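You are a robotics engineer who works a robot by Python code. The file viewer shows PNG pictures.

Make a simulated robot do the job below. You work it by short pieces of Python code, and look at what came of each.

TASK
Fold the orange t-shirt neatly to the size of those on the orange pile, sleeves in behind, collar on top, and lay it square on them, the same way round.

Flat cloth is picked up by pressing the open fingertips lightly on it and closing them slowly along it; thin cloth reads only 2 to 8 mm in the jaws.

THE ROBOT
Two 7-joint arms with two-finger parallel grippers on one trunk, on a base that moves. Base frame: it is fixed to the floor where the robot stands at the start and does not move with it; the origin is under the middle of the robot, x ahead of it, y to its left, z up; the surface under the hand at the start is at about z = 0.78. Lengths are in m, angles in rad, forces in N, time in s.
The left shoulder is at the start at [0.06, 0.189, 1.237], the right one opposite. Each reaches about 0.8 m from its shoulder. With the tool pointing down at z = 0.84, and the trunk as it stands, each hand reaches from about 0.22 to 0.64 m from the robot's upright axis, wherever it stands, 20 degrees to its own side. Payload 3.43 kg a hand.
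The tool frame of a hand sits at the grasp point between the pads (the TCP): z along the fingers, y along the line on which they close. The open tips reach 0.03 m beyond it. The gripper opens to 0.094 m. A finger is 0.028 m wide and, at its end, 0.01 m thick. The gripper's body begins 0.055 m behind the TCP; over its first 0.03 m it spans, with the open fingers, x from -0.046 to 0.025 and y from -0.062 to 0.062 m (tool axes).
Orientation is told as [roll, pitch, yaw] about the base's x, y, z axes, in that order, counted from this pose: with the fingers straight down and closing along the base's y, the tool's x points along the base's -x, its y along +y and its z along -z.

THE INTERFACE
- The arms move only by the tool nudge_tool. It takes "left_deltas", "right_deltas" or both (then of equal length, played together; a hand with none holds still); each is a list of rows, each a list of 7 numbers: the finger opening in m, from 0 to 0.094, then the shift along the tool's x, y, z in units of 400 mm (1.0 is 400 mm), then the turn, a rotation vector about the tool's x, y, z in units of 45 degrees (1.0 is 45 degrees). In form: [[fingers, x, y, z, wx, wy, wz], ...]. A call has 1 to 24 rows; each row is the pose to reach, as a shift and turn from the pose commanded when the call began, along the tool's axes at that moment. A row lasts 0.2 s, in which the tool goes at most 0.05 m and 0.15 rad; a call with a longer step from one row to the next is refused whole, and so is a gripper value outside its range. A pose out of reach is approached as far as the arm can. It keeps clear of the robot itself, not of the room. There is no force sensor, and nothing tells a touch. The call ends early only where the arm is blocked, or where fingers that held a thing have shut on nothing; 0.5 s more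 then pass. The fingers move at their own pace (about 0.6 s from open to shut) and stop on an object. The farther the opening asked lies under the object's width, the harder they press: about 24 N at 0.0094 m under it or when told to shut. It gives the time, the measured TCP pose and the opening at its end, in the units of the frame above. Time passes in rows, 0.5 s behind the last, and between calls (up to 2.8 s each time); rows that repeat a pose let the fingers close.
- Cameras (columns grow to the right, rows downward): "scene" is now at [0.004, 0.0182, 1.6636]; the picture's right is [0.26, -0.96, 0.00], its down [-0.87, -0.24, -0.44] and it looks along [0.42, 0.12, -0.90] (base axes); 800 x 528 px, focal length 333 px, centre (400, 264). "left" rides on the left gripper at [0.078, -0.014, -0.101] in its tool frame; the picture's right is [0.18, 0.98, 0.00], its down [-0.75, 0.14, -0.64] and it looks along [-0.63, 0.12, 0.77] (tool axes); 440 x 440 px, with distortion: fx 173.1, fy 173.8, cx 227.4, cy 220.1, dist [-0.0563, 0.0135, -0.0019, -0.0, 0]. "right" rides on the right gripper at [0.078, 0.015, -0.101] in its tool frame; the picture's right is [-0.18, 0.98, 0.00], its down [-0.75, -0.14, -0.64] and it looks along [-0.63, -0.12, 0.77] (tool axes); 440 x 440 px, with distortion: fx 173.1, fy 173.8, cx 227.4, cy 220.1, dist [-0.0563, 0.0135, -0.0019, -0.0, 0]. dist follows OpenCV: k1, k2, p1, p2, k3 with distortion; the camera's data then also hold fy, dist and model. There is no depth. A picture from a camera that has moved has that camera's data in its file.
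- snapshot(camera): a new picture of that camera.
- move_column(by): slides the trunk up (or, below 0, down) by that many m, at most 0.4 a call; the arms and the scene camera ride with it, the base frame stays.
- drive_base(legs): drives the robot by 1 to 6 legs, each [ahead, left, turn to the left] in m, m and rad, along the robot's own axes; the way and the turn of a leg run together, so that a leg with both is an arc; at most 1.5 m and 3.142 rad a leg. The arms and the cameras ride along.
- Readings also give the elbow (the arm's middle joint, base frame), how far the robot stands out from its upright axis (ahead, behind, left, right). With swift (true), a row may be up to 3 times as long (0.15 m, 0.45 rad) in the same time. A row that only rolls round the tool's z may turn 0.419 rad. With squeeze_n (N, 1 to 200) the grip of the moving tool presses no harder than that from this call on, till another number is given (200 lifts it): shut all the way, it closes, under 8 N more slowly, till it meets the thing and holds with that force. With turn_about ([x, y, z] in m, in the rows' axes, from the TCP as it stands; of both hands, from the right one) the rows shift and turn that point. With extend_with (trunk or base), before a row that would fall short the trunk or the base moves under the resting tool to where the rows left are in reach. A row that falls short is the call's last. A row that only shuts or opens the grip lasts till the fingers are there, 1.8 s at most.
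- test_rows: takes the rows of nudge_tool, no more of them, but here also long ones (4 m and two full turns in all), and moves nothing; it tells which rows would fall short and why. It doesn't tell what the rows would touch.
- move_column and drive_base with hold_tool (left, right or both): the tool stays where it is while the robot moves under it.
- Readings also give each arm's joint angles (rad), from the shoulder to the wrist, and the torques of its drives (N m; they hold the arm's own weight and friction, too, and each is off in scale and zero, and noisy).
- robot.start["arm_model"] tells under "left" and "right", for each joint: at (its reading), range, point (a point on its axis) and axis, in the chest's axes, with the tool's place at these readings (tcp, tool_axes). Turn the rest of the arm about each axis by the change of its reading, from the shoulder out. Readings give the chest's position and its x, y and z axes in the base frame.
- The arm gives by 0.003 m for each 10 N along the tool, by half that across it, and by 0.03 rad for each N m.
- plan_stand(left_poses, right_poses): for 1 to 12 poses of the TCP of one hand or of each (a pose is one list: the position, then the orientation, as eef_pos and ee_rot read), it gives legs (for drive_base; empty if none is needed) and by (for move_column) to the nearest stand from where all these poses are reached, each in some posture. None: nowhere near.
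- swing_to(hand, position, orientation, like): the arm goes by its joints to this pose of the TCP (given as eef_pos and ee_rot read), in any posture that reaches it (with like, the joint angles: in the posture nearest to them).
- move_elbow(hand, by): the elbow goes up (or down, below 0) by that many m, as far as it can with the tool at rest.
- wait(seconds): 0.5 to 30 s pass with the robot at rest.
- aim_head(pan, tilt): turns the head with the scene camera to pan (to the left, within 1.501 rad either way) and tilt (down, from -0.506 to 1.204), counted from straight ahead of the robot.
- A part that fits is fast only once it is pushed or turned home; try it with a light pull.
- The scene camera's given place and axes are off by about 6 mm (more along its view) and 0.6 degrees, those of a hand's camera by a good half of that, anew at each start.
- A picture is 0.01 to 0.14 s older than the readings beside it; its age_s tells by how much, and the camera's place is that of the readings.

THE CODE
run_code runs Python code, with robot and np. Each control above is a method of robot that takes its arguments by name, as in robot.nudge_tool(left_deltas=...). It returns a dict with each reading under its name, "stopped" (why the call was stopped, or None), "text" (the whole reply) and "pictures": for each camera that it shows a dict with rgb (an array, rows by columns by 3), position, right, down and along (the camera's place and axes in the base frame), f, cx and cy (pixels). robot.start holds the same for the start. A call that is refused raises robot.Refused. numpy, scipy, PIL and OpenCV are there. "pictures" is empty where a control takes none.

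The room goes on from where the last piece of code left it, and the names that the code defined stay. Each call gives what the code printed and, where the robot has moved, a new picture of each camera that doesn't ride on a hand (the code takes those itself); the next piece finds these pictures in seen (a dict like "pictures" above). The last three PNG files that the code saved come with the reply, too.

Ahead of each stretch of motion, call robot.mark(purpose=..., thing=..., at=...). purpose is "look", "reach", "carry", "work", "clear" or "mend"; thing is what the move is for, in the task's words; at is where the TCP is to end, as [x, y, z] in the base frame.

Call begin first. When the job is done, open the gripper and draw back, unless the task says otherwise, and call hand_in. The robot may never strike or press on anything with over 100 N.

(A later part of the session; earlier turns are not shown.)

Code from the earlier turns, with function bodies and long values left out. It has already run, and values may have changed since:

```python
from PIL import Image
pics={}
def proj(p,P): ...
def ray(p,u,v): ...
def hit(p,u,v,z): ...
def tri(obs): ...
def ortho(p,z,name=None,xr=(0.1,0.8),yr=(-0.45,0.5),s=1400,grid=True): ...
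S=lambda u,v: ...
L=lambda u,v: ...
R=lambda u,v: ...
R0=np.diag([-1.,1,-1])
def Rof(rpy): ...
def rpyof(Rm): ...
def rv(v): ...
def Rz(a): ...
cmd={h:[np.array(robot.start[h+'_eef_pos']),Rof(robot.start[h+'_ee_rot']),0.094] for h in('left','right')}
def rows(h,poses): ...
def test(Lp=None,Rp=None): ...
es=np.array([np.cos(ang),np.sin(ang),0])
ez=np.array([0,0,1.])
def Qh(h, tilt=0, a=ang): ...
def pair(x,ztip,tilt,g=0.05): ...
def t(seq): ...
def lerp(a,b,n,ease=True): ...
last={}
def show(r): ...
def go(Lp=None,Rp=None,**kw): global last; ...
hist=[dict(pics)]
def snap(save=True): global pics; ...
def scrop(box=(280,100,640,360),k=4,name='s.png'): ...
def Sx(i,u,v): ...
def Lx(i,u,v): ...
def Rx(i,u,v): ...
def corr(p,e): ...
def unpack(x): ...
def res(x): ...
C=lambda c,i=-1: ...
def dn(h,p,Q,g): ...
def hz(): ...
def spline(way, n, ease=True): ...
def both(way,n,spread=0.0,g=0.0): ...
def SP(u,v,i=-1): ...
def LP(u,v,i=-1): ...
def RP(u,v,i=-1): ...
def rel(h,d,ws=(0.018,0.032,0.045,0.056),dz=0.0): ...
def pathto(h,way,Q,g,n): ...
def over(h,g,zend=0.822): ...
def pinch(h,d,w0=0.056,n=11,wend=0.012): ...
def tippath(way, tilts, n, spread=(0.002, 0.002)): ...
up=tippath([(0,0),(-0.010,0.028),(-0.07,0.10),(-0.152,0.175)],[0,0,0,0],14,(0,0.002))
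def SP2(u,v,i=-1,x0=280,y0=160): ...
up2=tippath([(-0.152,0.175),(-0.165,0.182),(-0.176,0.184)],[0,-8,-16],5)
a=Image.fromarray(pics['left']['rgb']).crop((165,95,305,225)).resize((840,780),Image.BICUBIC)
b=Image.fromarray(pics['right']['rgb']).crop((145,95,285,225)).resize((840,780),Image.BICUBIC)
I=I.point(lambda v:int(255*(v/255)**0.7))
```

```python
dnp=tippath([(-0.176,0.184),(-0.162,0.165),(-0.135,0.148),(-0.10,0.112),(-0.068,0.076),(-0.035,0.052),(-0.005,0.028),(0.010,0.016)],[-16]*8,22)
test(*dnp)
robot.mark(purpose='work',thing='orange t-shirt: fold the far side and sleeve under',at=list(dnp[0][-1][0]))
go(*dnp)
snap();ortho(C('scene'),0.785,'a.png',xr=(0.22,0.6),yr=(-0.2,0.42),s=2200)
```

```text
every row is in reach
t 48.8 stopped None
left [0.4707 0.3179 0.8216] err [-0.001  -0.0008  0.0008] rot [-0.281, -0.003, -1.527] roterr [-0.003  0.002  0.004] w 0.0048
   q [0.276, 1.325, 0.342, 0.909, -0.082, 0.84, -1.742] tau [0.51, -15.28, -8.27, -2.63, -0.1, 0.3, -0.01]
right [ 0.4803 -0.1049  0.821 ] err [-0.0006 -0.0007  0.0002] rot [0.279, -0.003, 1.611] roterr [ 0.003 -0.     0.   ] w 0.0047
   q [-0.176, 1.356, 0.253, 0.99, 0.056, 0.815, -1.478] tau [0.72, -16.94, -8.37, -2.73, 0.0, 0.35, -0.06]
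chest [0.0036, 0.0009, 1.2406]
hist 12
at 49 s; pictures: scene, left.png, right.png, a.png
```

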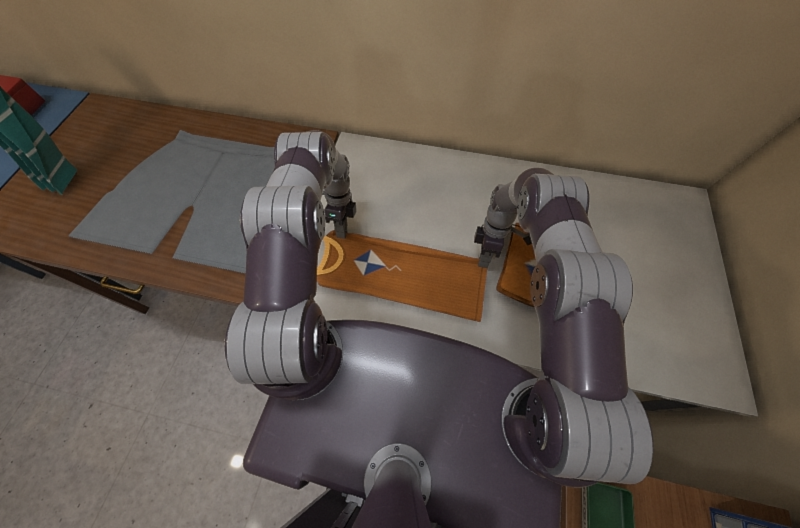

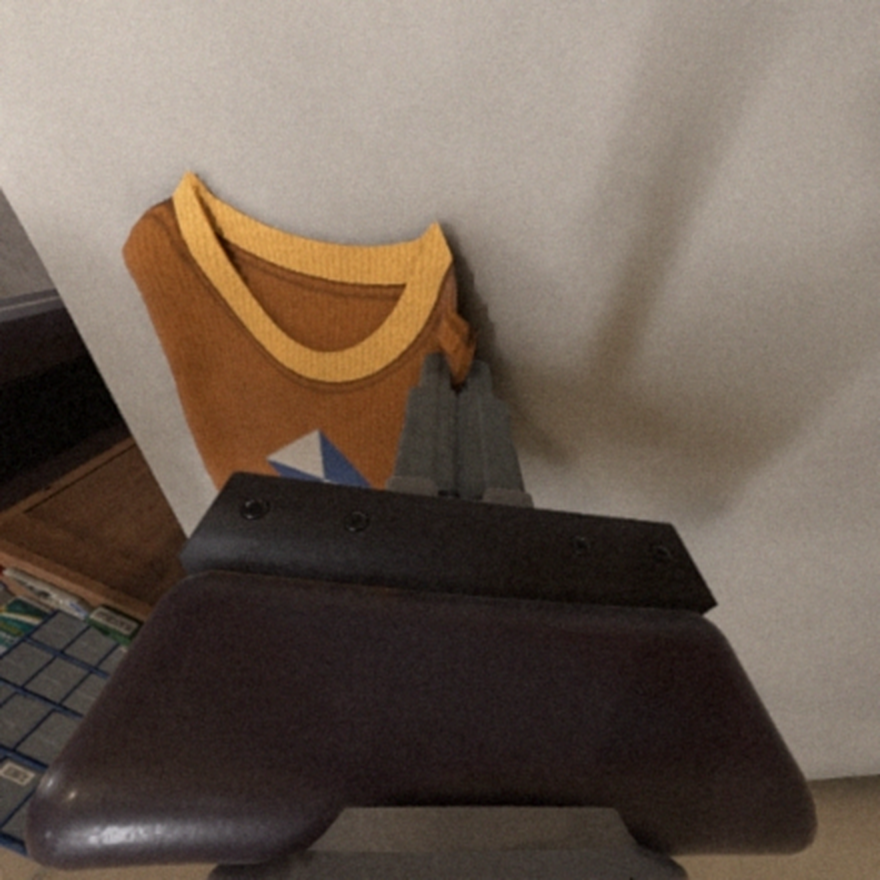

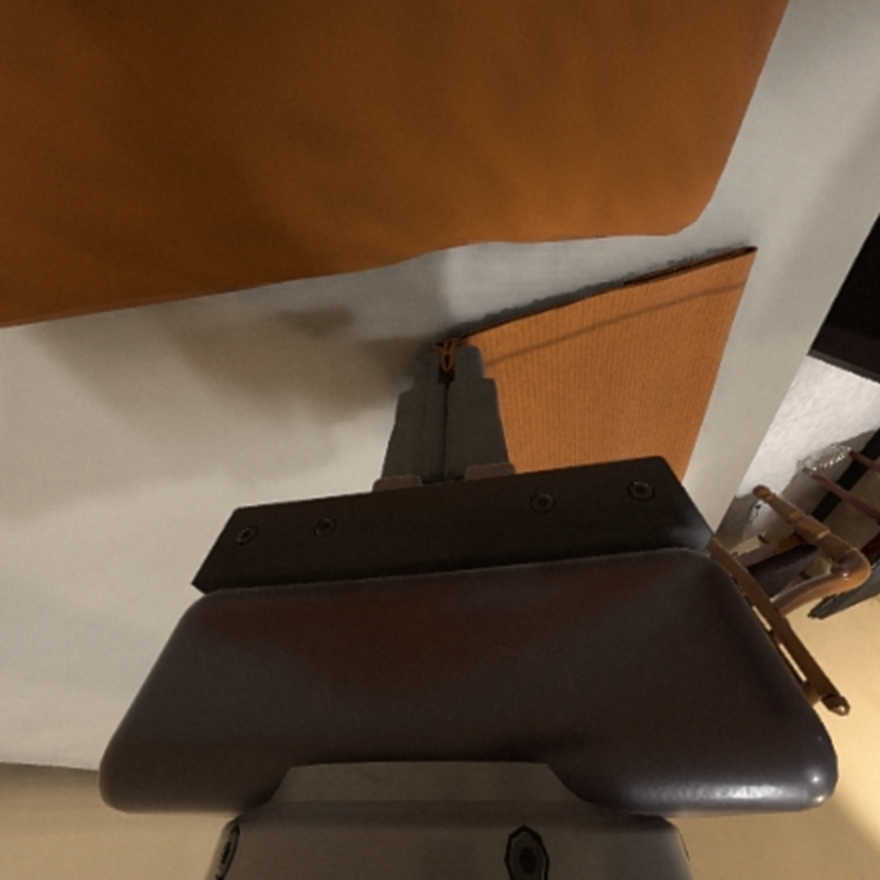

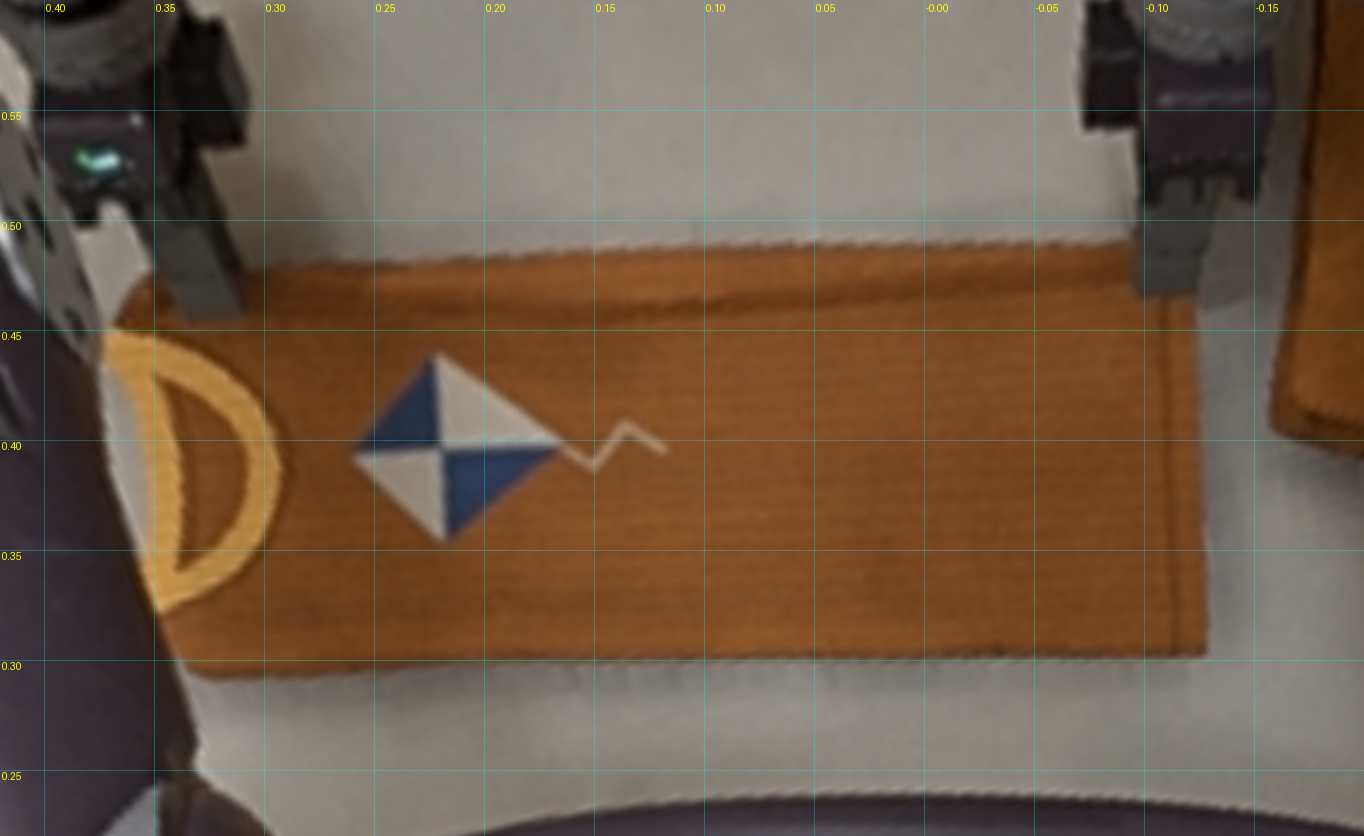

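```python
def rel2(h):
    p,Q,_=cmd[h]; tip=p+0.03*Q[:,2]; out=[]
    for w,tl,dz,ex in((0.018,-14,0.001,0.001),(0.032,-10,0.002,0.002),(0.045,-6,0.003,0.003),(0.056,-2,0.005,0.004),(0.056,0,0.018,0.004),(0.056,0,0.04,0.002),(0.056,0,0.06,0.0)):
        Qn=Qh(h,tl); out.append((tip+es*((w-0.005)/2+ex)+ez*dz-0.03*Qn[:,2],Qn,w))
    return out
Lp=rel2('left');Rp=rel2('right')
robot.mark(purpose='clear',thing='orange t-shirt: let go of the far fold',at=list(Lp[-1][0]))
go(Lp,Rp)
snap();ortho(C('scene'),0.785,'a.png',xr=(0.22,0.6),yr=(-0.2,0.42),s=2200)
```

```text
t 50.7 stopped None
left [0.4873 0.3188 0.8834] err [-0.0016 -0.0006  0.0014] rot [-0.002, 0.002, -1.527] roterr [0.002 0.002 0.004] w 0.0557
   q [0.293, 0.953, 0.513, 1.204, -0.003, 0.469, -1.817] tau [-0.38, -13.72, -8.77, -2.83, -0.02, 0.11, 0.05]
right [ 0.4968 -0.104   0.8831] err [-0.0013 -0.0004  0.0011] rot [0.0, 0.003, 1.611] roterr [-0.003 -0.     0.   ] w 0.0557
   q [-0.194, 0.998, 0.407, 1.295, -0.007, 0.44, -1.41] tau [0.52, -15.41, -8.94, -3.17, 0.12, 0.05, -0.03]
chest [0.0023, 0.0007, 1.2406]
hist 13
at 51 s; pictures: scene, left.png, right.png, a.png
```

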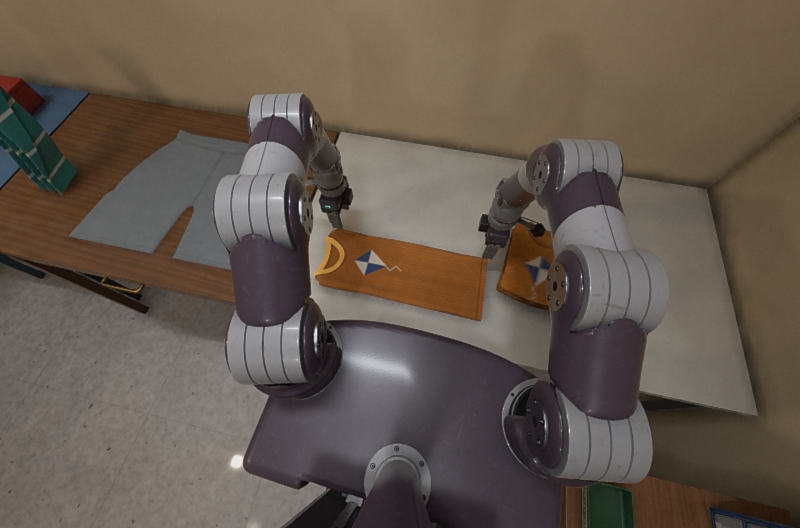

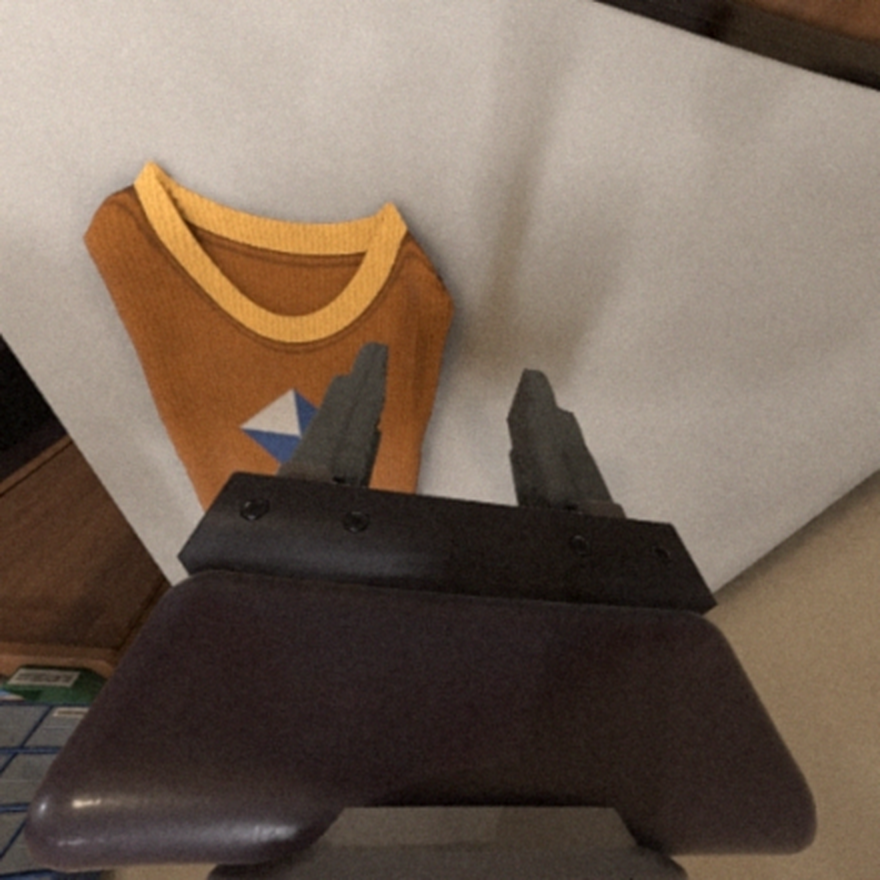

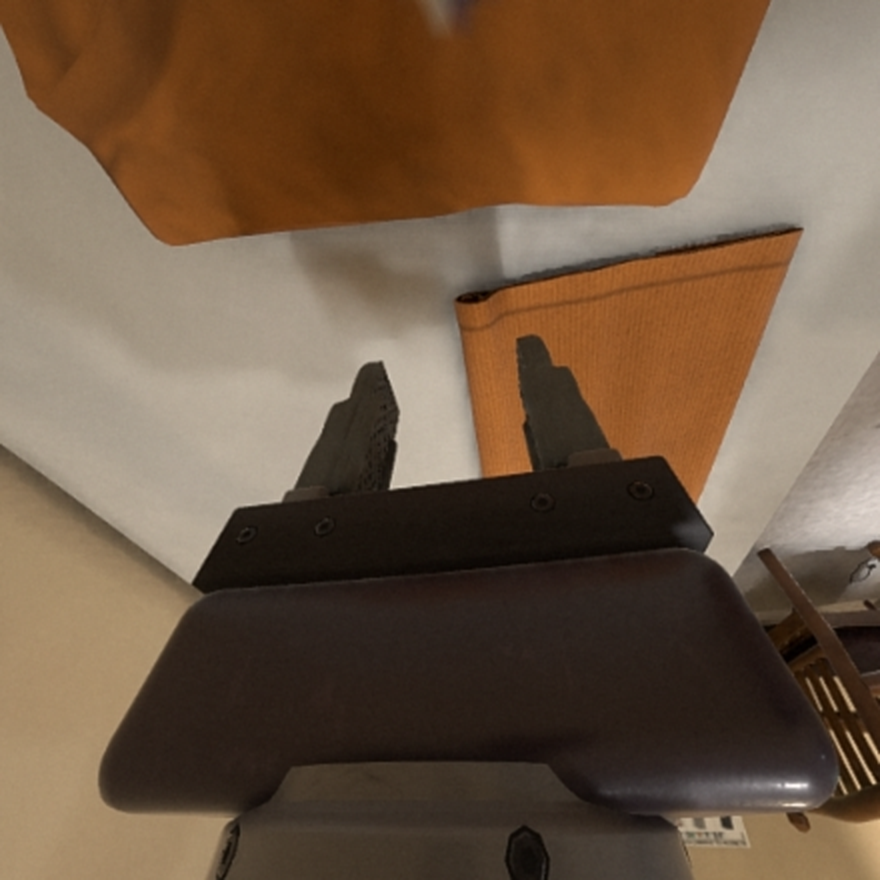

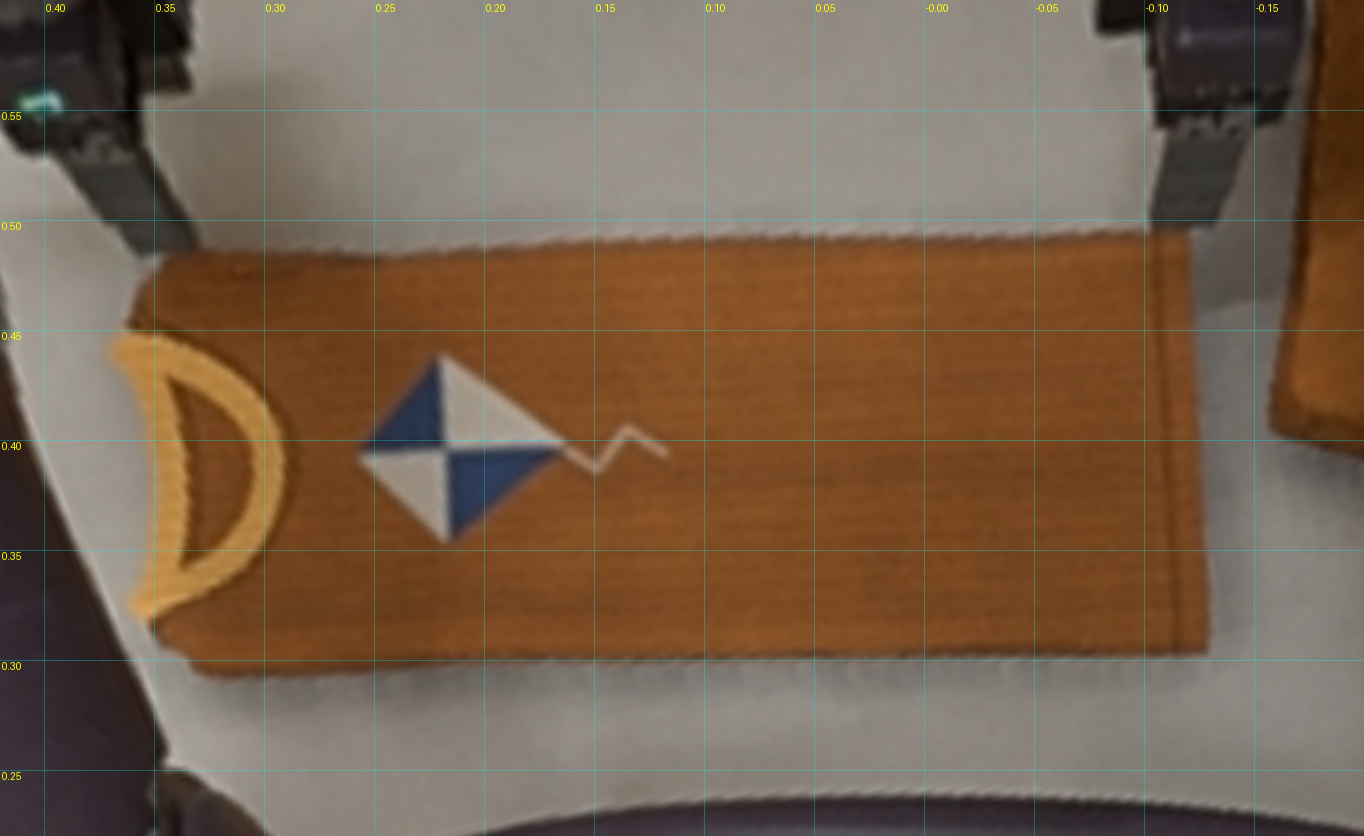

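```python
a0=np.radians(1.5); a1=np.radians(-96)
HW=0.0755
def frame(c,a,tilt,g=0.0,hw=HW):
    # c: point between the fingertips of both hands; a: direction from left to right hand; tilt: fingers lean toward the collar side
    u=np.array([np.cos(a),np.sin(a),0]); T=rv(u*np.radians(tilt))
    out=[]
    for sg,yaw in((-1,a),(1,a+np.pi)):
        Q=T@Rz(yaw)@R0; out.append((np.array(c)+sg*hw*u-0.03*Q[:,2],Q,g))
    return out
print(frame([0,0,0],a1,30)[0][1][:,2])
c0=np.array([0.3965,0.113,0.78])
pd=np.array([np.cos(np.radians(-6)),np.sin(np.radians(-6)),0]); pn=np.array([0.381,-0.2465,0])
def onpile(s,z): return pn+pd*s+ez*z
for t1,t2 in((45,30),(40,15),(30,0),(55,45)):
    seq=[frame(c0+[0,0,0.07],a0,0,0.066),frame(c0,a0,0,0.066),frame(c0+[0,0,0.24],a0,0),frame([0.46,-0.02,1.07],np.radians(-45),t1/3),frame([0.54,-0.16,1.075],np.radians(-85),t1*0.8),frame(onpile(0.24,1.07),a1,t1),frame(onpile(0.14,0.96),a1,(t1+t2)/2),frame(onpile(0.03,0.85),a1,t2),frame(onpile(-0.02,0.86),a1,t2)]
    print(t1,t2); t(seq)
```

```text
[ 0.49726095 -0.05226423 -0.8660254 ]
45 30
right hand would fall short: row 7, 8, 9 (row 7: joint 3, 7 at its end (1 is at the shoulder); short by 0.038 m and 0.017 rad; another posture of the arm reaches the last pose; with extend_with the robot looks for a place from which the rows are in reach)
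40 15
right hand would fall short: row 9 (row 9: joint 3, 7 at its end (1 is at the shoulder); short by 0.01 m and 0.017 rad; another posture of the arm reaches the last pose; with extend_with the robot looks for a place from which the rows are in reach)
30 0
every row is in reach
55 45
right hand would fall short: row 5, 6, 7, 8, 9 (row 5: joint 2, 7 at its end (1 is at the shoulder); short by 0.004 m and 0.017 rad; another posture of the arm reaches the last pose; with extend_with the robot looks for a place from which the rows are in reach)
at 51 s; pictures: scene
```

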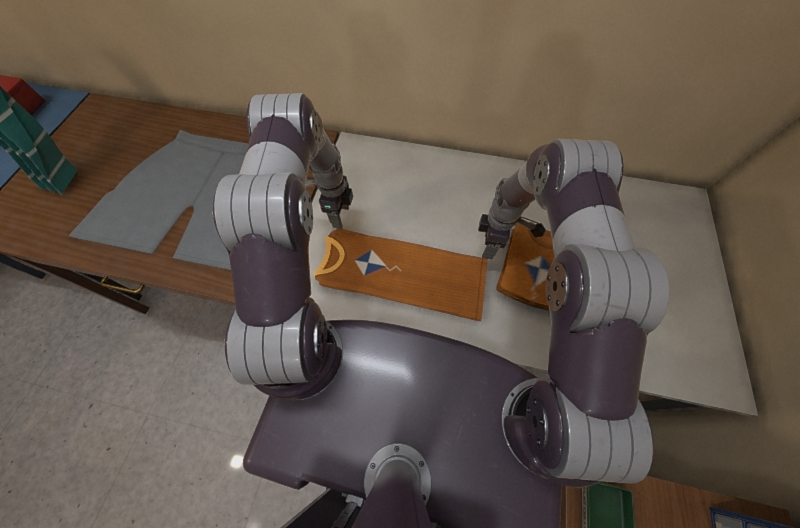

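```python
for dy in(0,-0.01,-0.02,-0.04,-0.08):
    f=frame(c0+[0,0,0.07],a0,0,0.066); g=frame(c0,a0,0,0.066)
    g2=[(g[0][0]+[0,dy,0],g[0][1],g[0][2]),g[1]]
    print(dy,end=' '); t([f,g,g2])
for dy in(0,-0.01,-0.02,-0.04):
    g=frame(c0+[0,0,0.24],a0,0)
    g2=[(g[0][0]+[0,dy,0],g[0][1],g[0][2]),g[1]]
    print('up',dy,end=' '); t([f,g,g2])
Image.fromarray(hist[10]['right']['rgb']).resize((880,880),Image.LANCZOS).save('a.png')
print('desk edge',[np.round(hit(C('scene'),u,v,0.76),2) for u,v in((575,490),(640,474),(799,505))])
print('base',[np.round(hit(C('right',10),u/2,v/2,z),2) for u,v,z in((576,128,0.15),(700,110,0.15),(576,328,0.15))],[np.round(hit(C('left',10),u/2,v/2,z),2) for u,v,z in((328,222,0.15),(230,218,0.15),(328,400,0.15))])
```

```text
0 every row is in reach
-0.01 every row is in reach
-0.02 every row is in reach
-0.04 left hand would fall short: row 3 (row 3: the arm would meet the other arm; short by 0.019 m and 0.0 rad; another posture of the arm reaches the last pose; with extend_with the robot looks for a place from which the rows are in reach)
-0.08 left hand would fall short: row 3 (row 3: the arm would meet the other arm; short by 0.059 m and 0.0 rad; another posture of the arm reaches the last pose; with extend_with the robot looks for a place from which the rows are in reach)
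up 0 every row is in reach
up -0.01 every row is in reach
up -0.02 every row is in reach
up -0.04 every row is in reach
desk edge [array([-0.02, -0.4 ,  0.76]), array([ 0.05, -0.54,  0.76]), array([ 0.07, -0.88,  0.76])]
base [array([ 0.05, -0.2 ,  0.15]), array([-0.2 , -0.19,  0.15]), array([0.02, 0.24, 0.15])] [array([0.02, 0.21, 0.15]), array([-0.2 ,  0.17,  0.15]), array([ 0.03, -0.29,  0.15])]
at 51 s; pictures: scene, a.png
```

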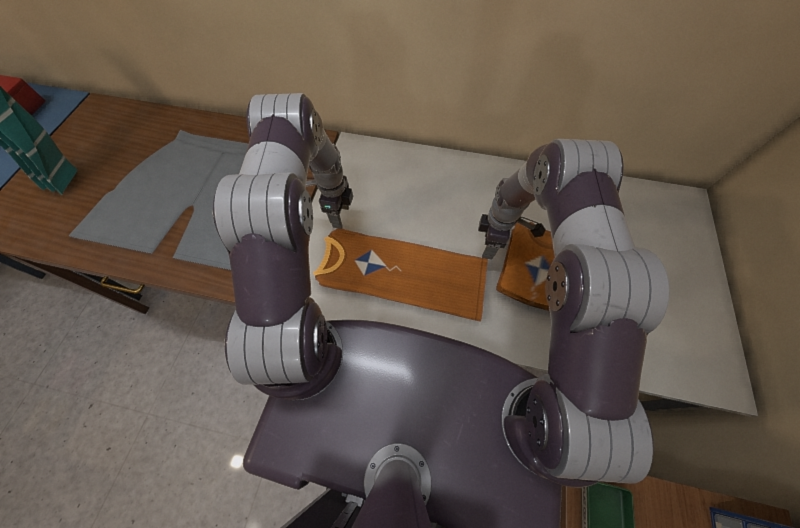

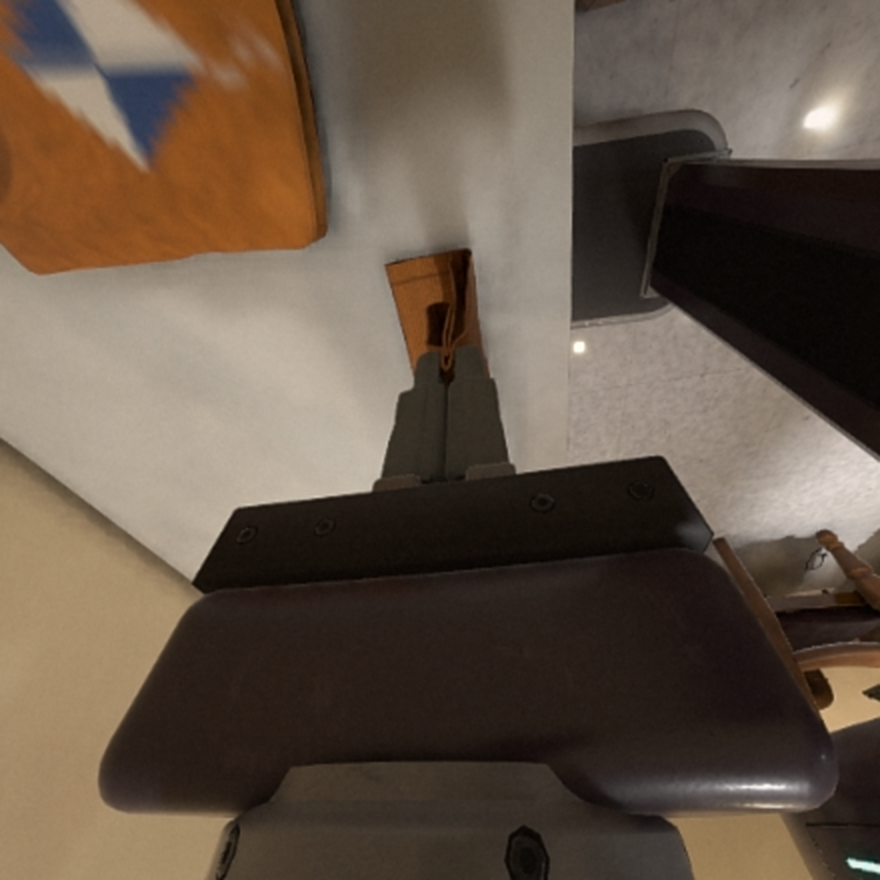

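```python
H=frame(c0+[0,0,0.032],a0,0,0.066)
def appr(h,tg):
    p=cmd[h][0]; q=tg[0]
    return pathto(h,[np.r_[p[:2]*0.5+q[:2]*0.5,0.885],np.r_[p[:2]*0.1+q[:2]*0.9,0.868],q],tg[1],tg[2],17)
Lp=appr('left',H[0]);Rp=appr('right',H[1])
test(Lp,Rp)
robot.mark(purpose='reach',thing='orange t-shirt, both edges at half its length',at=list(H[0][0]-[0,0,0.03]))
go(Lp,Rp)
snap();scrop(box=(280,160,600,400))
```

```text
every row is in reach
t 54.5 stopped None
left [0.3196 0.1099 0.843 ] err [-0.0014 -0.0011  0.001 ] rot [0.002, -0.002, 0.027] roterr [ 0.002 -0.002  0.001] w 0.0647
   q [-0.302, 0.555, 1.136, 1.459, 0.276, -0.012, 0.051] tau [-0.31, -9.77, -6.11, -0.68, -0.04, 0.16, -0.01]
right [0.4708 0.1148 0.8429] err [-0.0012 -0.0002  0.0009] rot [0.003, 0.001, -3.119] roterr [-0.003 -0.001 -0.004] w 0.0647
   q [-0.639, 1.368, 0.168, 0.944, -0.007, 0.66, -2.519] tau [0.64, -17.87, -9.36, -3.29, 0.13, -0.06, 0.05]
chest [0.0023, 0.001, 1.2382]
hist 14
at 54 s; pictures: scene, left.png, right.png, s.png
```

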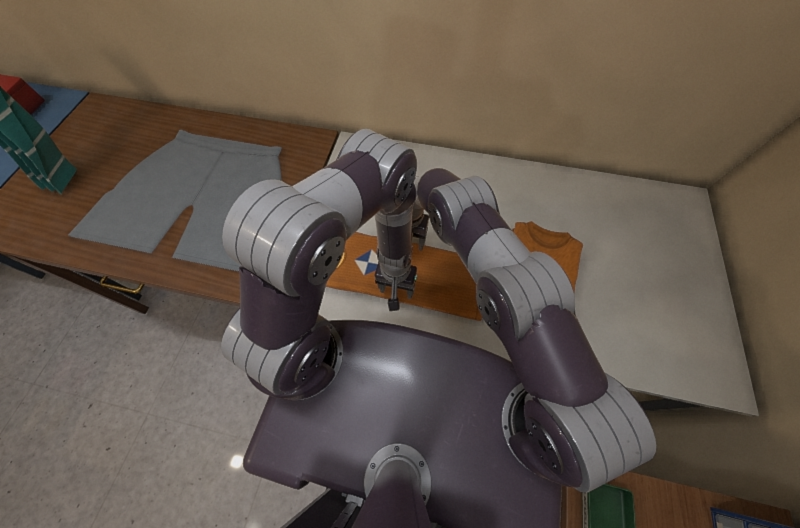

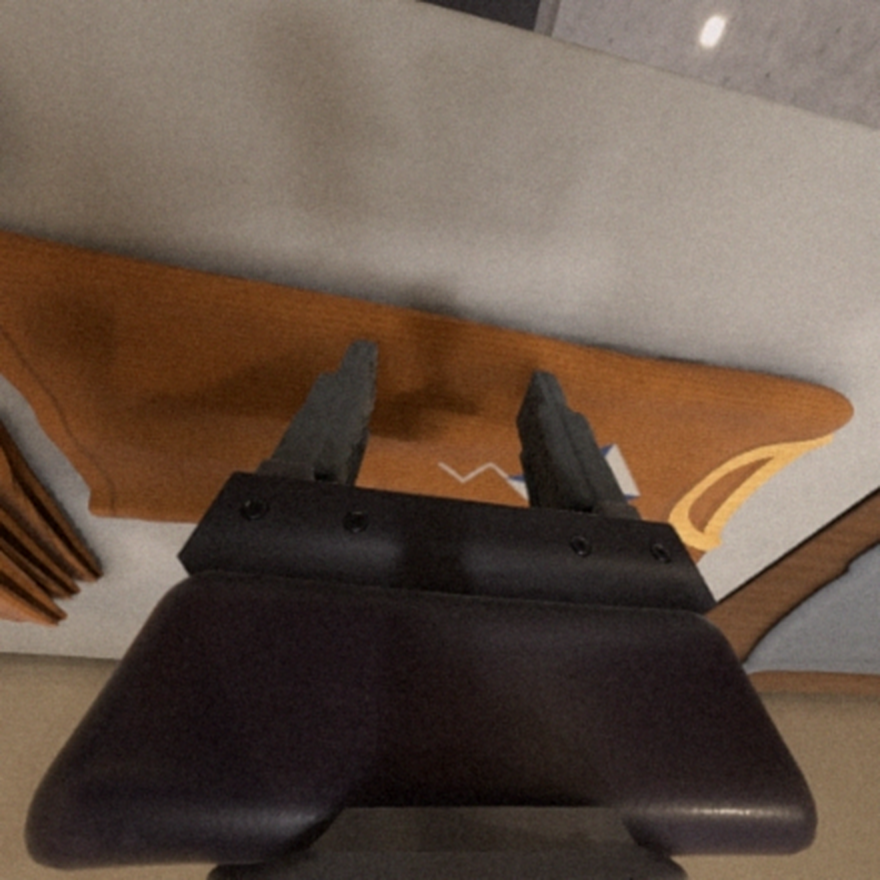

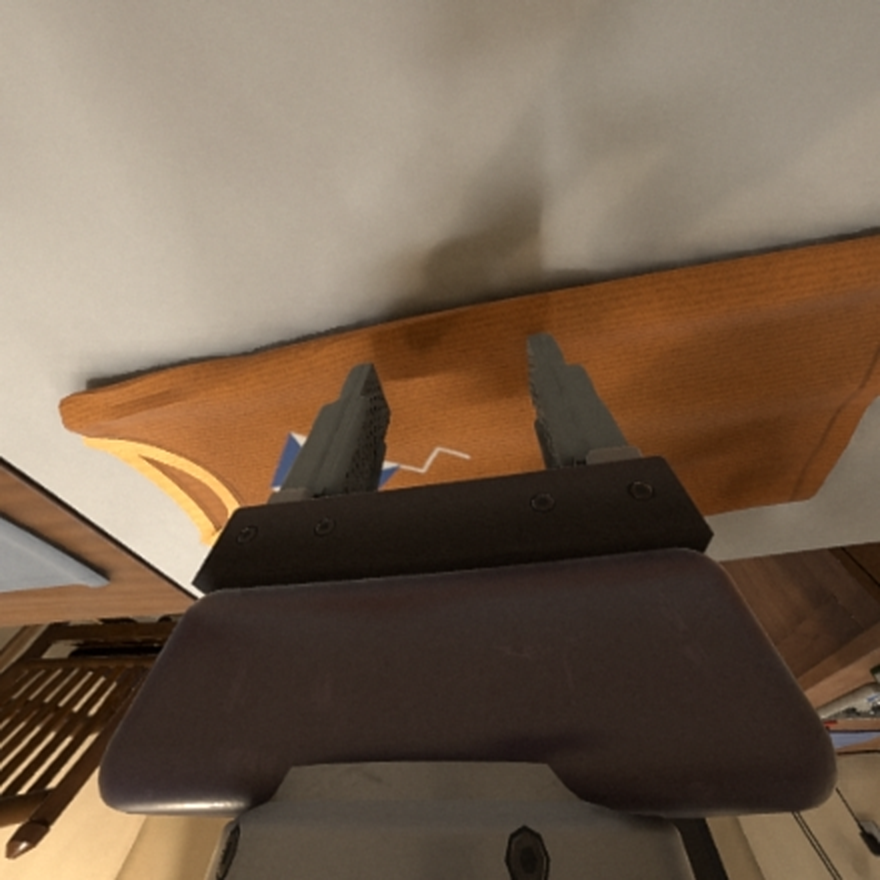

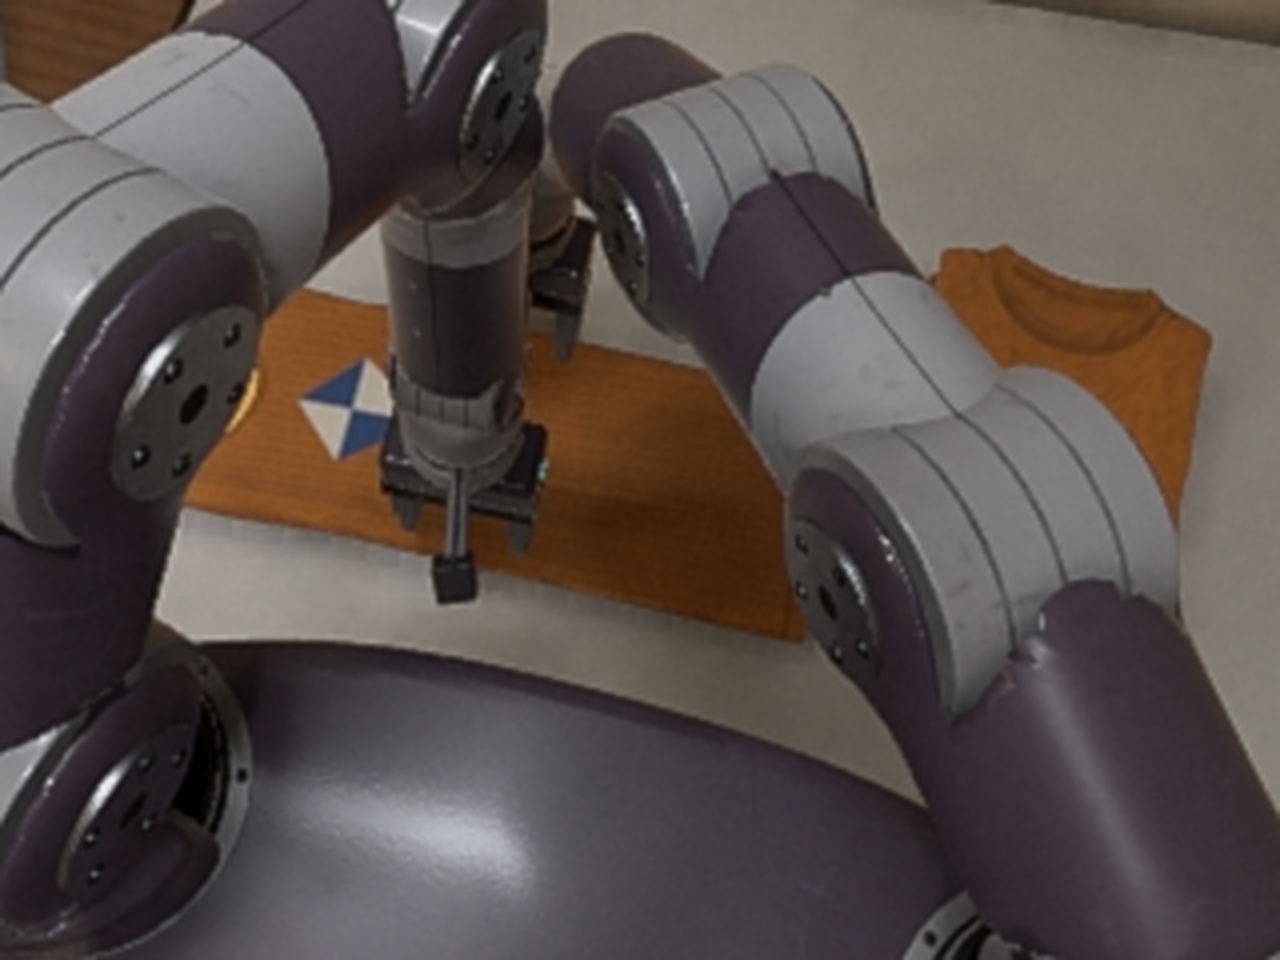

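```python
print('near edge',hit(*LP(450,316),0.784),hit(*LP(380,303),0.784),hit(*LP(520,331),0.784))
print('far edge',hit(*RP(450,309),0.785),hit(*RP(380,324),0.785),hit(*RP(530,294),0.785))
print('tail end',tri([LP(440,463),RP(470,457)]),hit(*LP(440,463),0.782),hit(*RP(470,457),0.782),hit(*SP(401*4-1120+1.5,270.5*4-400+1.5,13),0.782))
print('neck',hit(*LP(152,161,13),0.785),hit(*LP(391,203,13),0.785),'hem',hit(*RP(802,228,13),0.783),hit(*RP(456,299,13),0.785))
for n,o in dict(pileL1=[LP(60,622),LP(56,443,0),SP(945,492,5)]).items(): print(n,tri(o))
Image.fromarray(pics['left']['rgb']).crop((0,190,90,330)).resize((720,1120),Image.BICUBIC).save('a.png')
```

```text
near edge [0.3003272  0.10400681 0.784     ] [0.3008491  0.07168017 0.784     ] [0.30048586 0.13821742 0.784     ]
far edge [0.49248263 0.11350766 0.785     ] [0.49113663 0.14792446 0.785     ] [0.49327551 0.07630148 0.785     ]
tail end (array([0.39485289, 0.11706697, 0.78201189]), [array([0.4, 0.1]), array([ 0.4, -0.1])]) [0.39481537 0.11648435 0.782     ] [0.39476218 0.11764898 0.782     ] [0.39554877 0.11636418 0.782     ]
neck [0.33453752 0.3641536  0.785     ] [0.44465894 0.3706672  0.785     ] hem [ 0.30744525 -0.12847925  0.783     ] [ 0.49337698 -0.11753249  0.785     ]
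pileL1 (array([ 0.60913533, -0.17866886,  0.82537225]), [array([-0.6,  0.7]), array([0.8, 0.2]), array([0.2, 0.5])])
at 54 s; pictures: a.png
```

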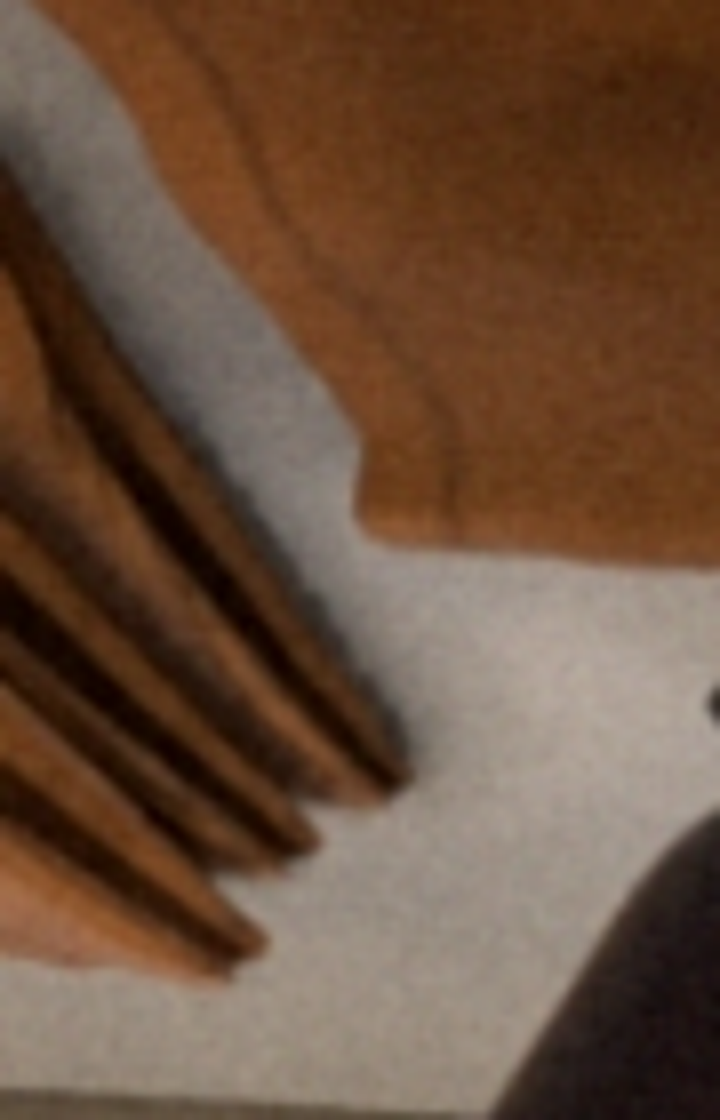

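```python
G=frame([0.3975,0.113,0.778],a0,0,0.066)
go(lerp(cmd['left'],G[0],6),lerp(cmd['right'],G[1],6))
zl=last['left_eef_pos'][2]-G[0][0][2]; zr=last['right_eef_pos'][2]-G[1][0][2]
snap(False);hz()
print(zl,zr)
```

```text
t 56.2 stopped None
left [0.3203 0.1102 0.8121] err [-0.0017 -0.0008  0.0041] rot [0.002, -0.002, 0.024] roterr [ 0.002 -0.002 -0.002] w 0.0647
   q [-0.297, 0.648, 1.203, 1.3, 0.267, -0.009, 0.056] tau [-0.75, -7.78, -4.31, -0.65, 0.01, -0.12, 0.0]
right [0.4729 0.1149 0.8108] err [-0.0001 -0.0001  0.0028] rot [0.002, 0.005, -3.121] roterr [-0.002 -0.005 -0.006] w 0.0647
   q [-0.637, 1.499, 0.134, 0.829, -0.009, 0.675, -2.519] tau [0.07, -14.89, -8.26, -3.33, 0.13, -0.15, 0.02]
chest [0.0009, 0.0003, 1.2384]
hist 15
0.0040999999999999925 0.0027999999999999137
at 56 s; pictures: scene, hz.png
```

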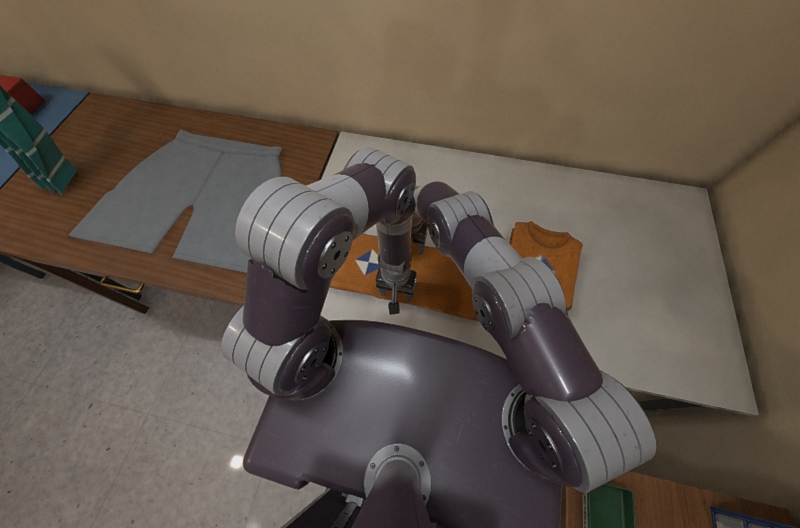

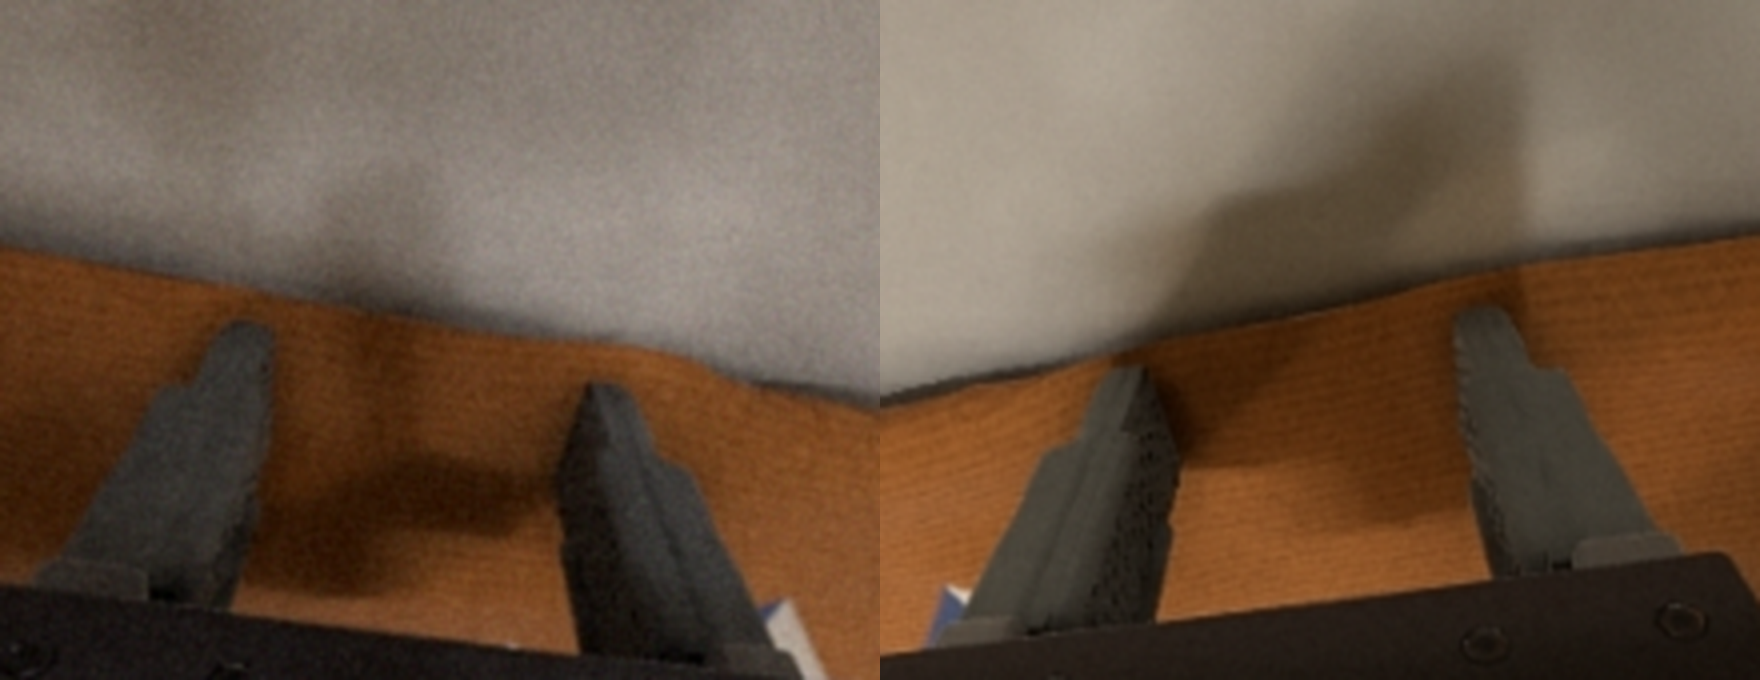

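```python
e0=np.array([-np.sin(a0),np.cos(a0),0])
ws=list(np.linspace(0.066,0.018,13)[1:])+[0.0,0.0]
def cl(h):
    p,Q,_=cmd[h]
    return [(p-e0*0.0012*min(i+1,13),Q,w) for i,w in enumerate(ws)]
Lp=cl('left');Rp=cl('right')
robot.mark(purpose='work',thing='orange t-shirt: pinch the half fold',at=list(Lp[-1][0]))
go(Lp,Rp)
snap();hz()
```

```text
t 59.3 stopped None
left [0.3212 0.0952 0.8119] err [-0.0012 -0.0002  0.0039] rot [-0.002, -0.004, 0.032] roterr [-0.002 -0.004  0.006] w 0.0079
   q [-0.347, 0.654, 1.19, 1.29, 0.272, 0.0, 0.106] tau [-0.9, -7.52, -4.67, -0.63, 0.0, 0.05, 0.03]
right [0.4736 0.0997 0.8112] err [0.0002 0.0003 0.0032] rot [-0.007, 0.005, -3.117] roterr [ 0.007 -0.005 -0.002] w 0.0086
   q [-0.607, 1.45, 0.173, 0.888, 0.007, 0.621, -2.564] tau [0.9, -14.19, -7.72, -2.8, -0.07, 0.0, 0.02]
chest [0.0008, 0.0006, 1.2383]
hist 16
at 59 s; pictures: scene, left.png, right.png, hz.png
```

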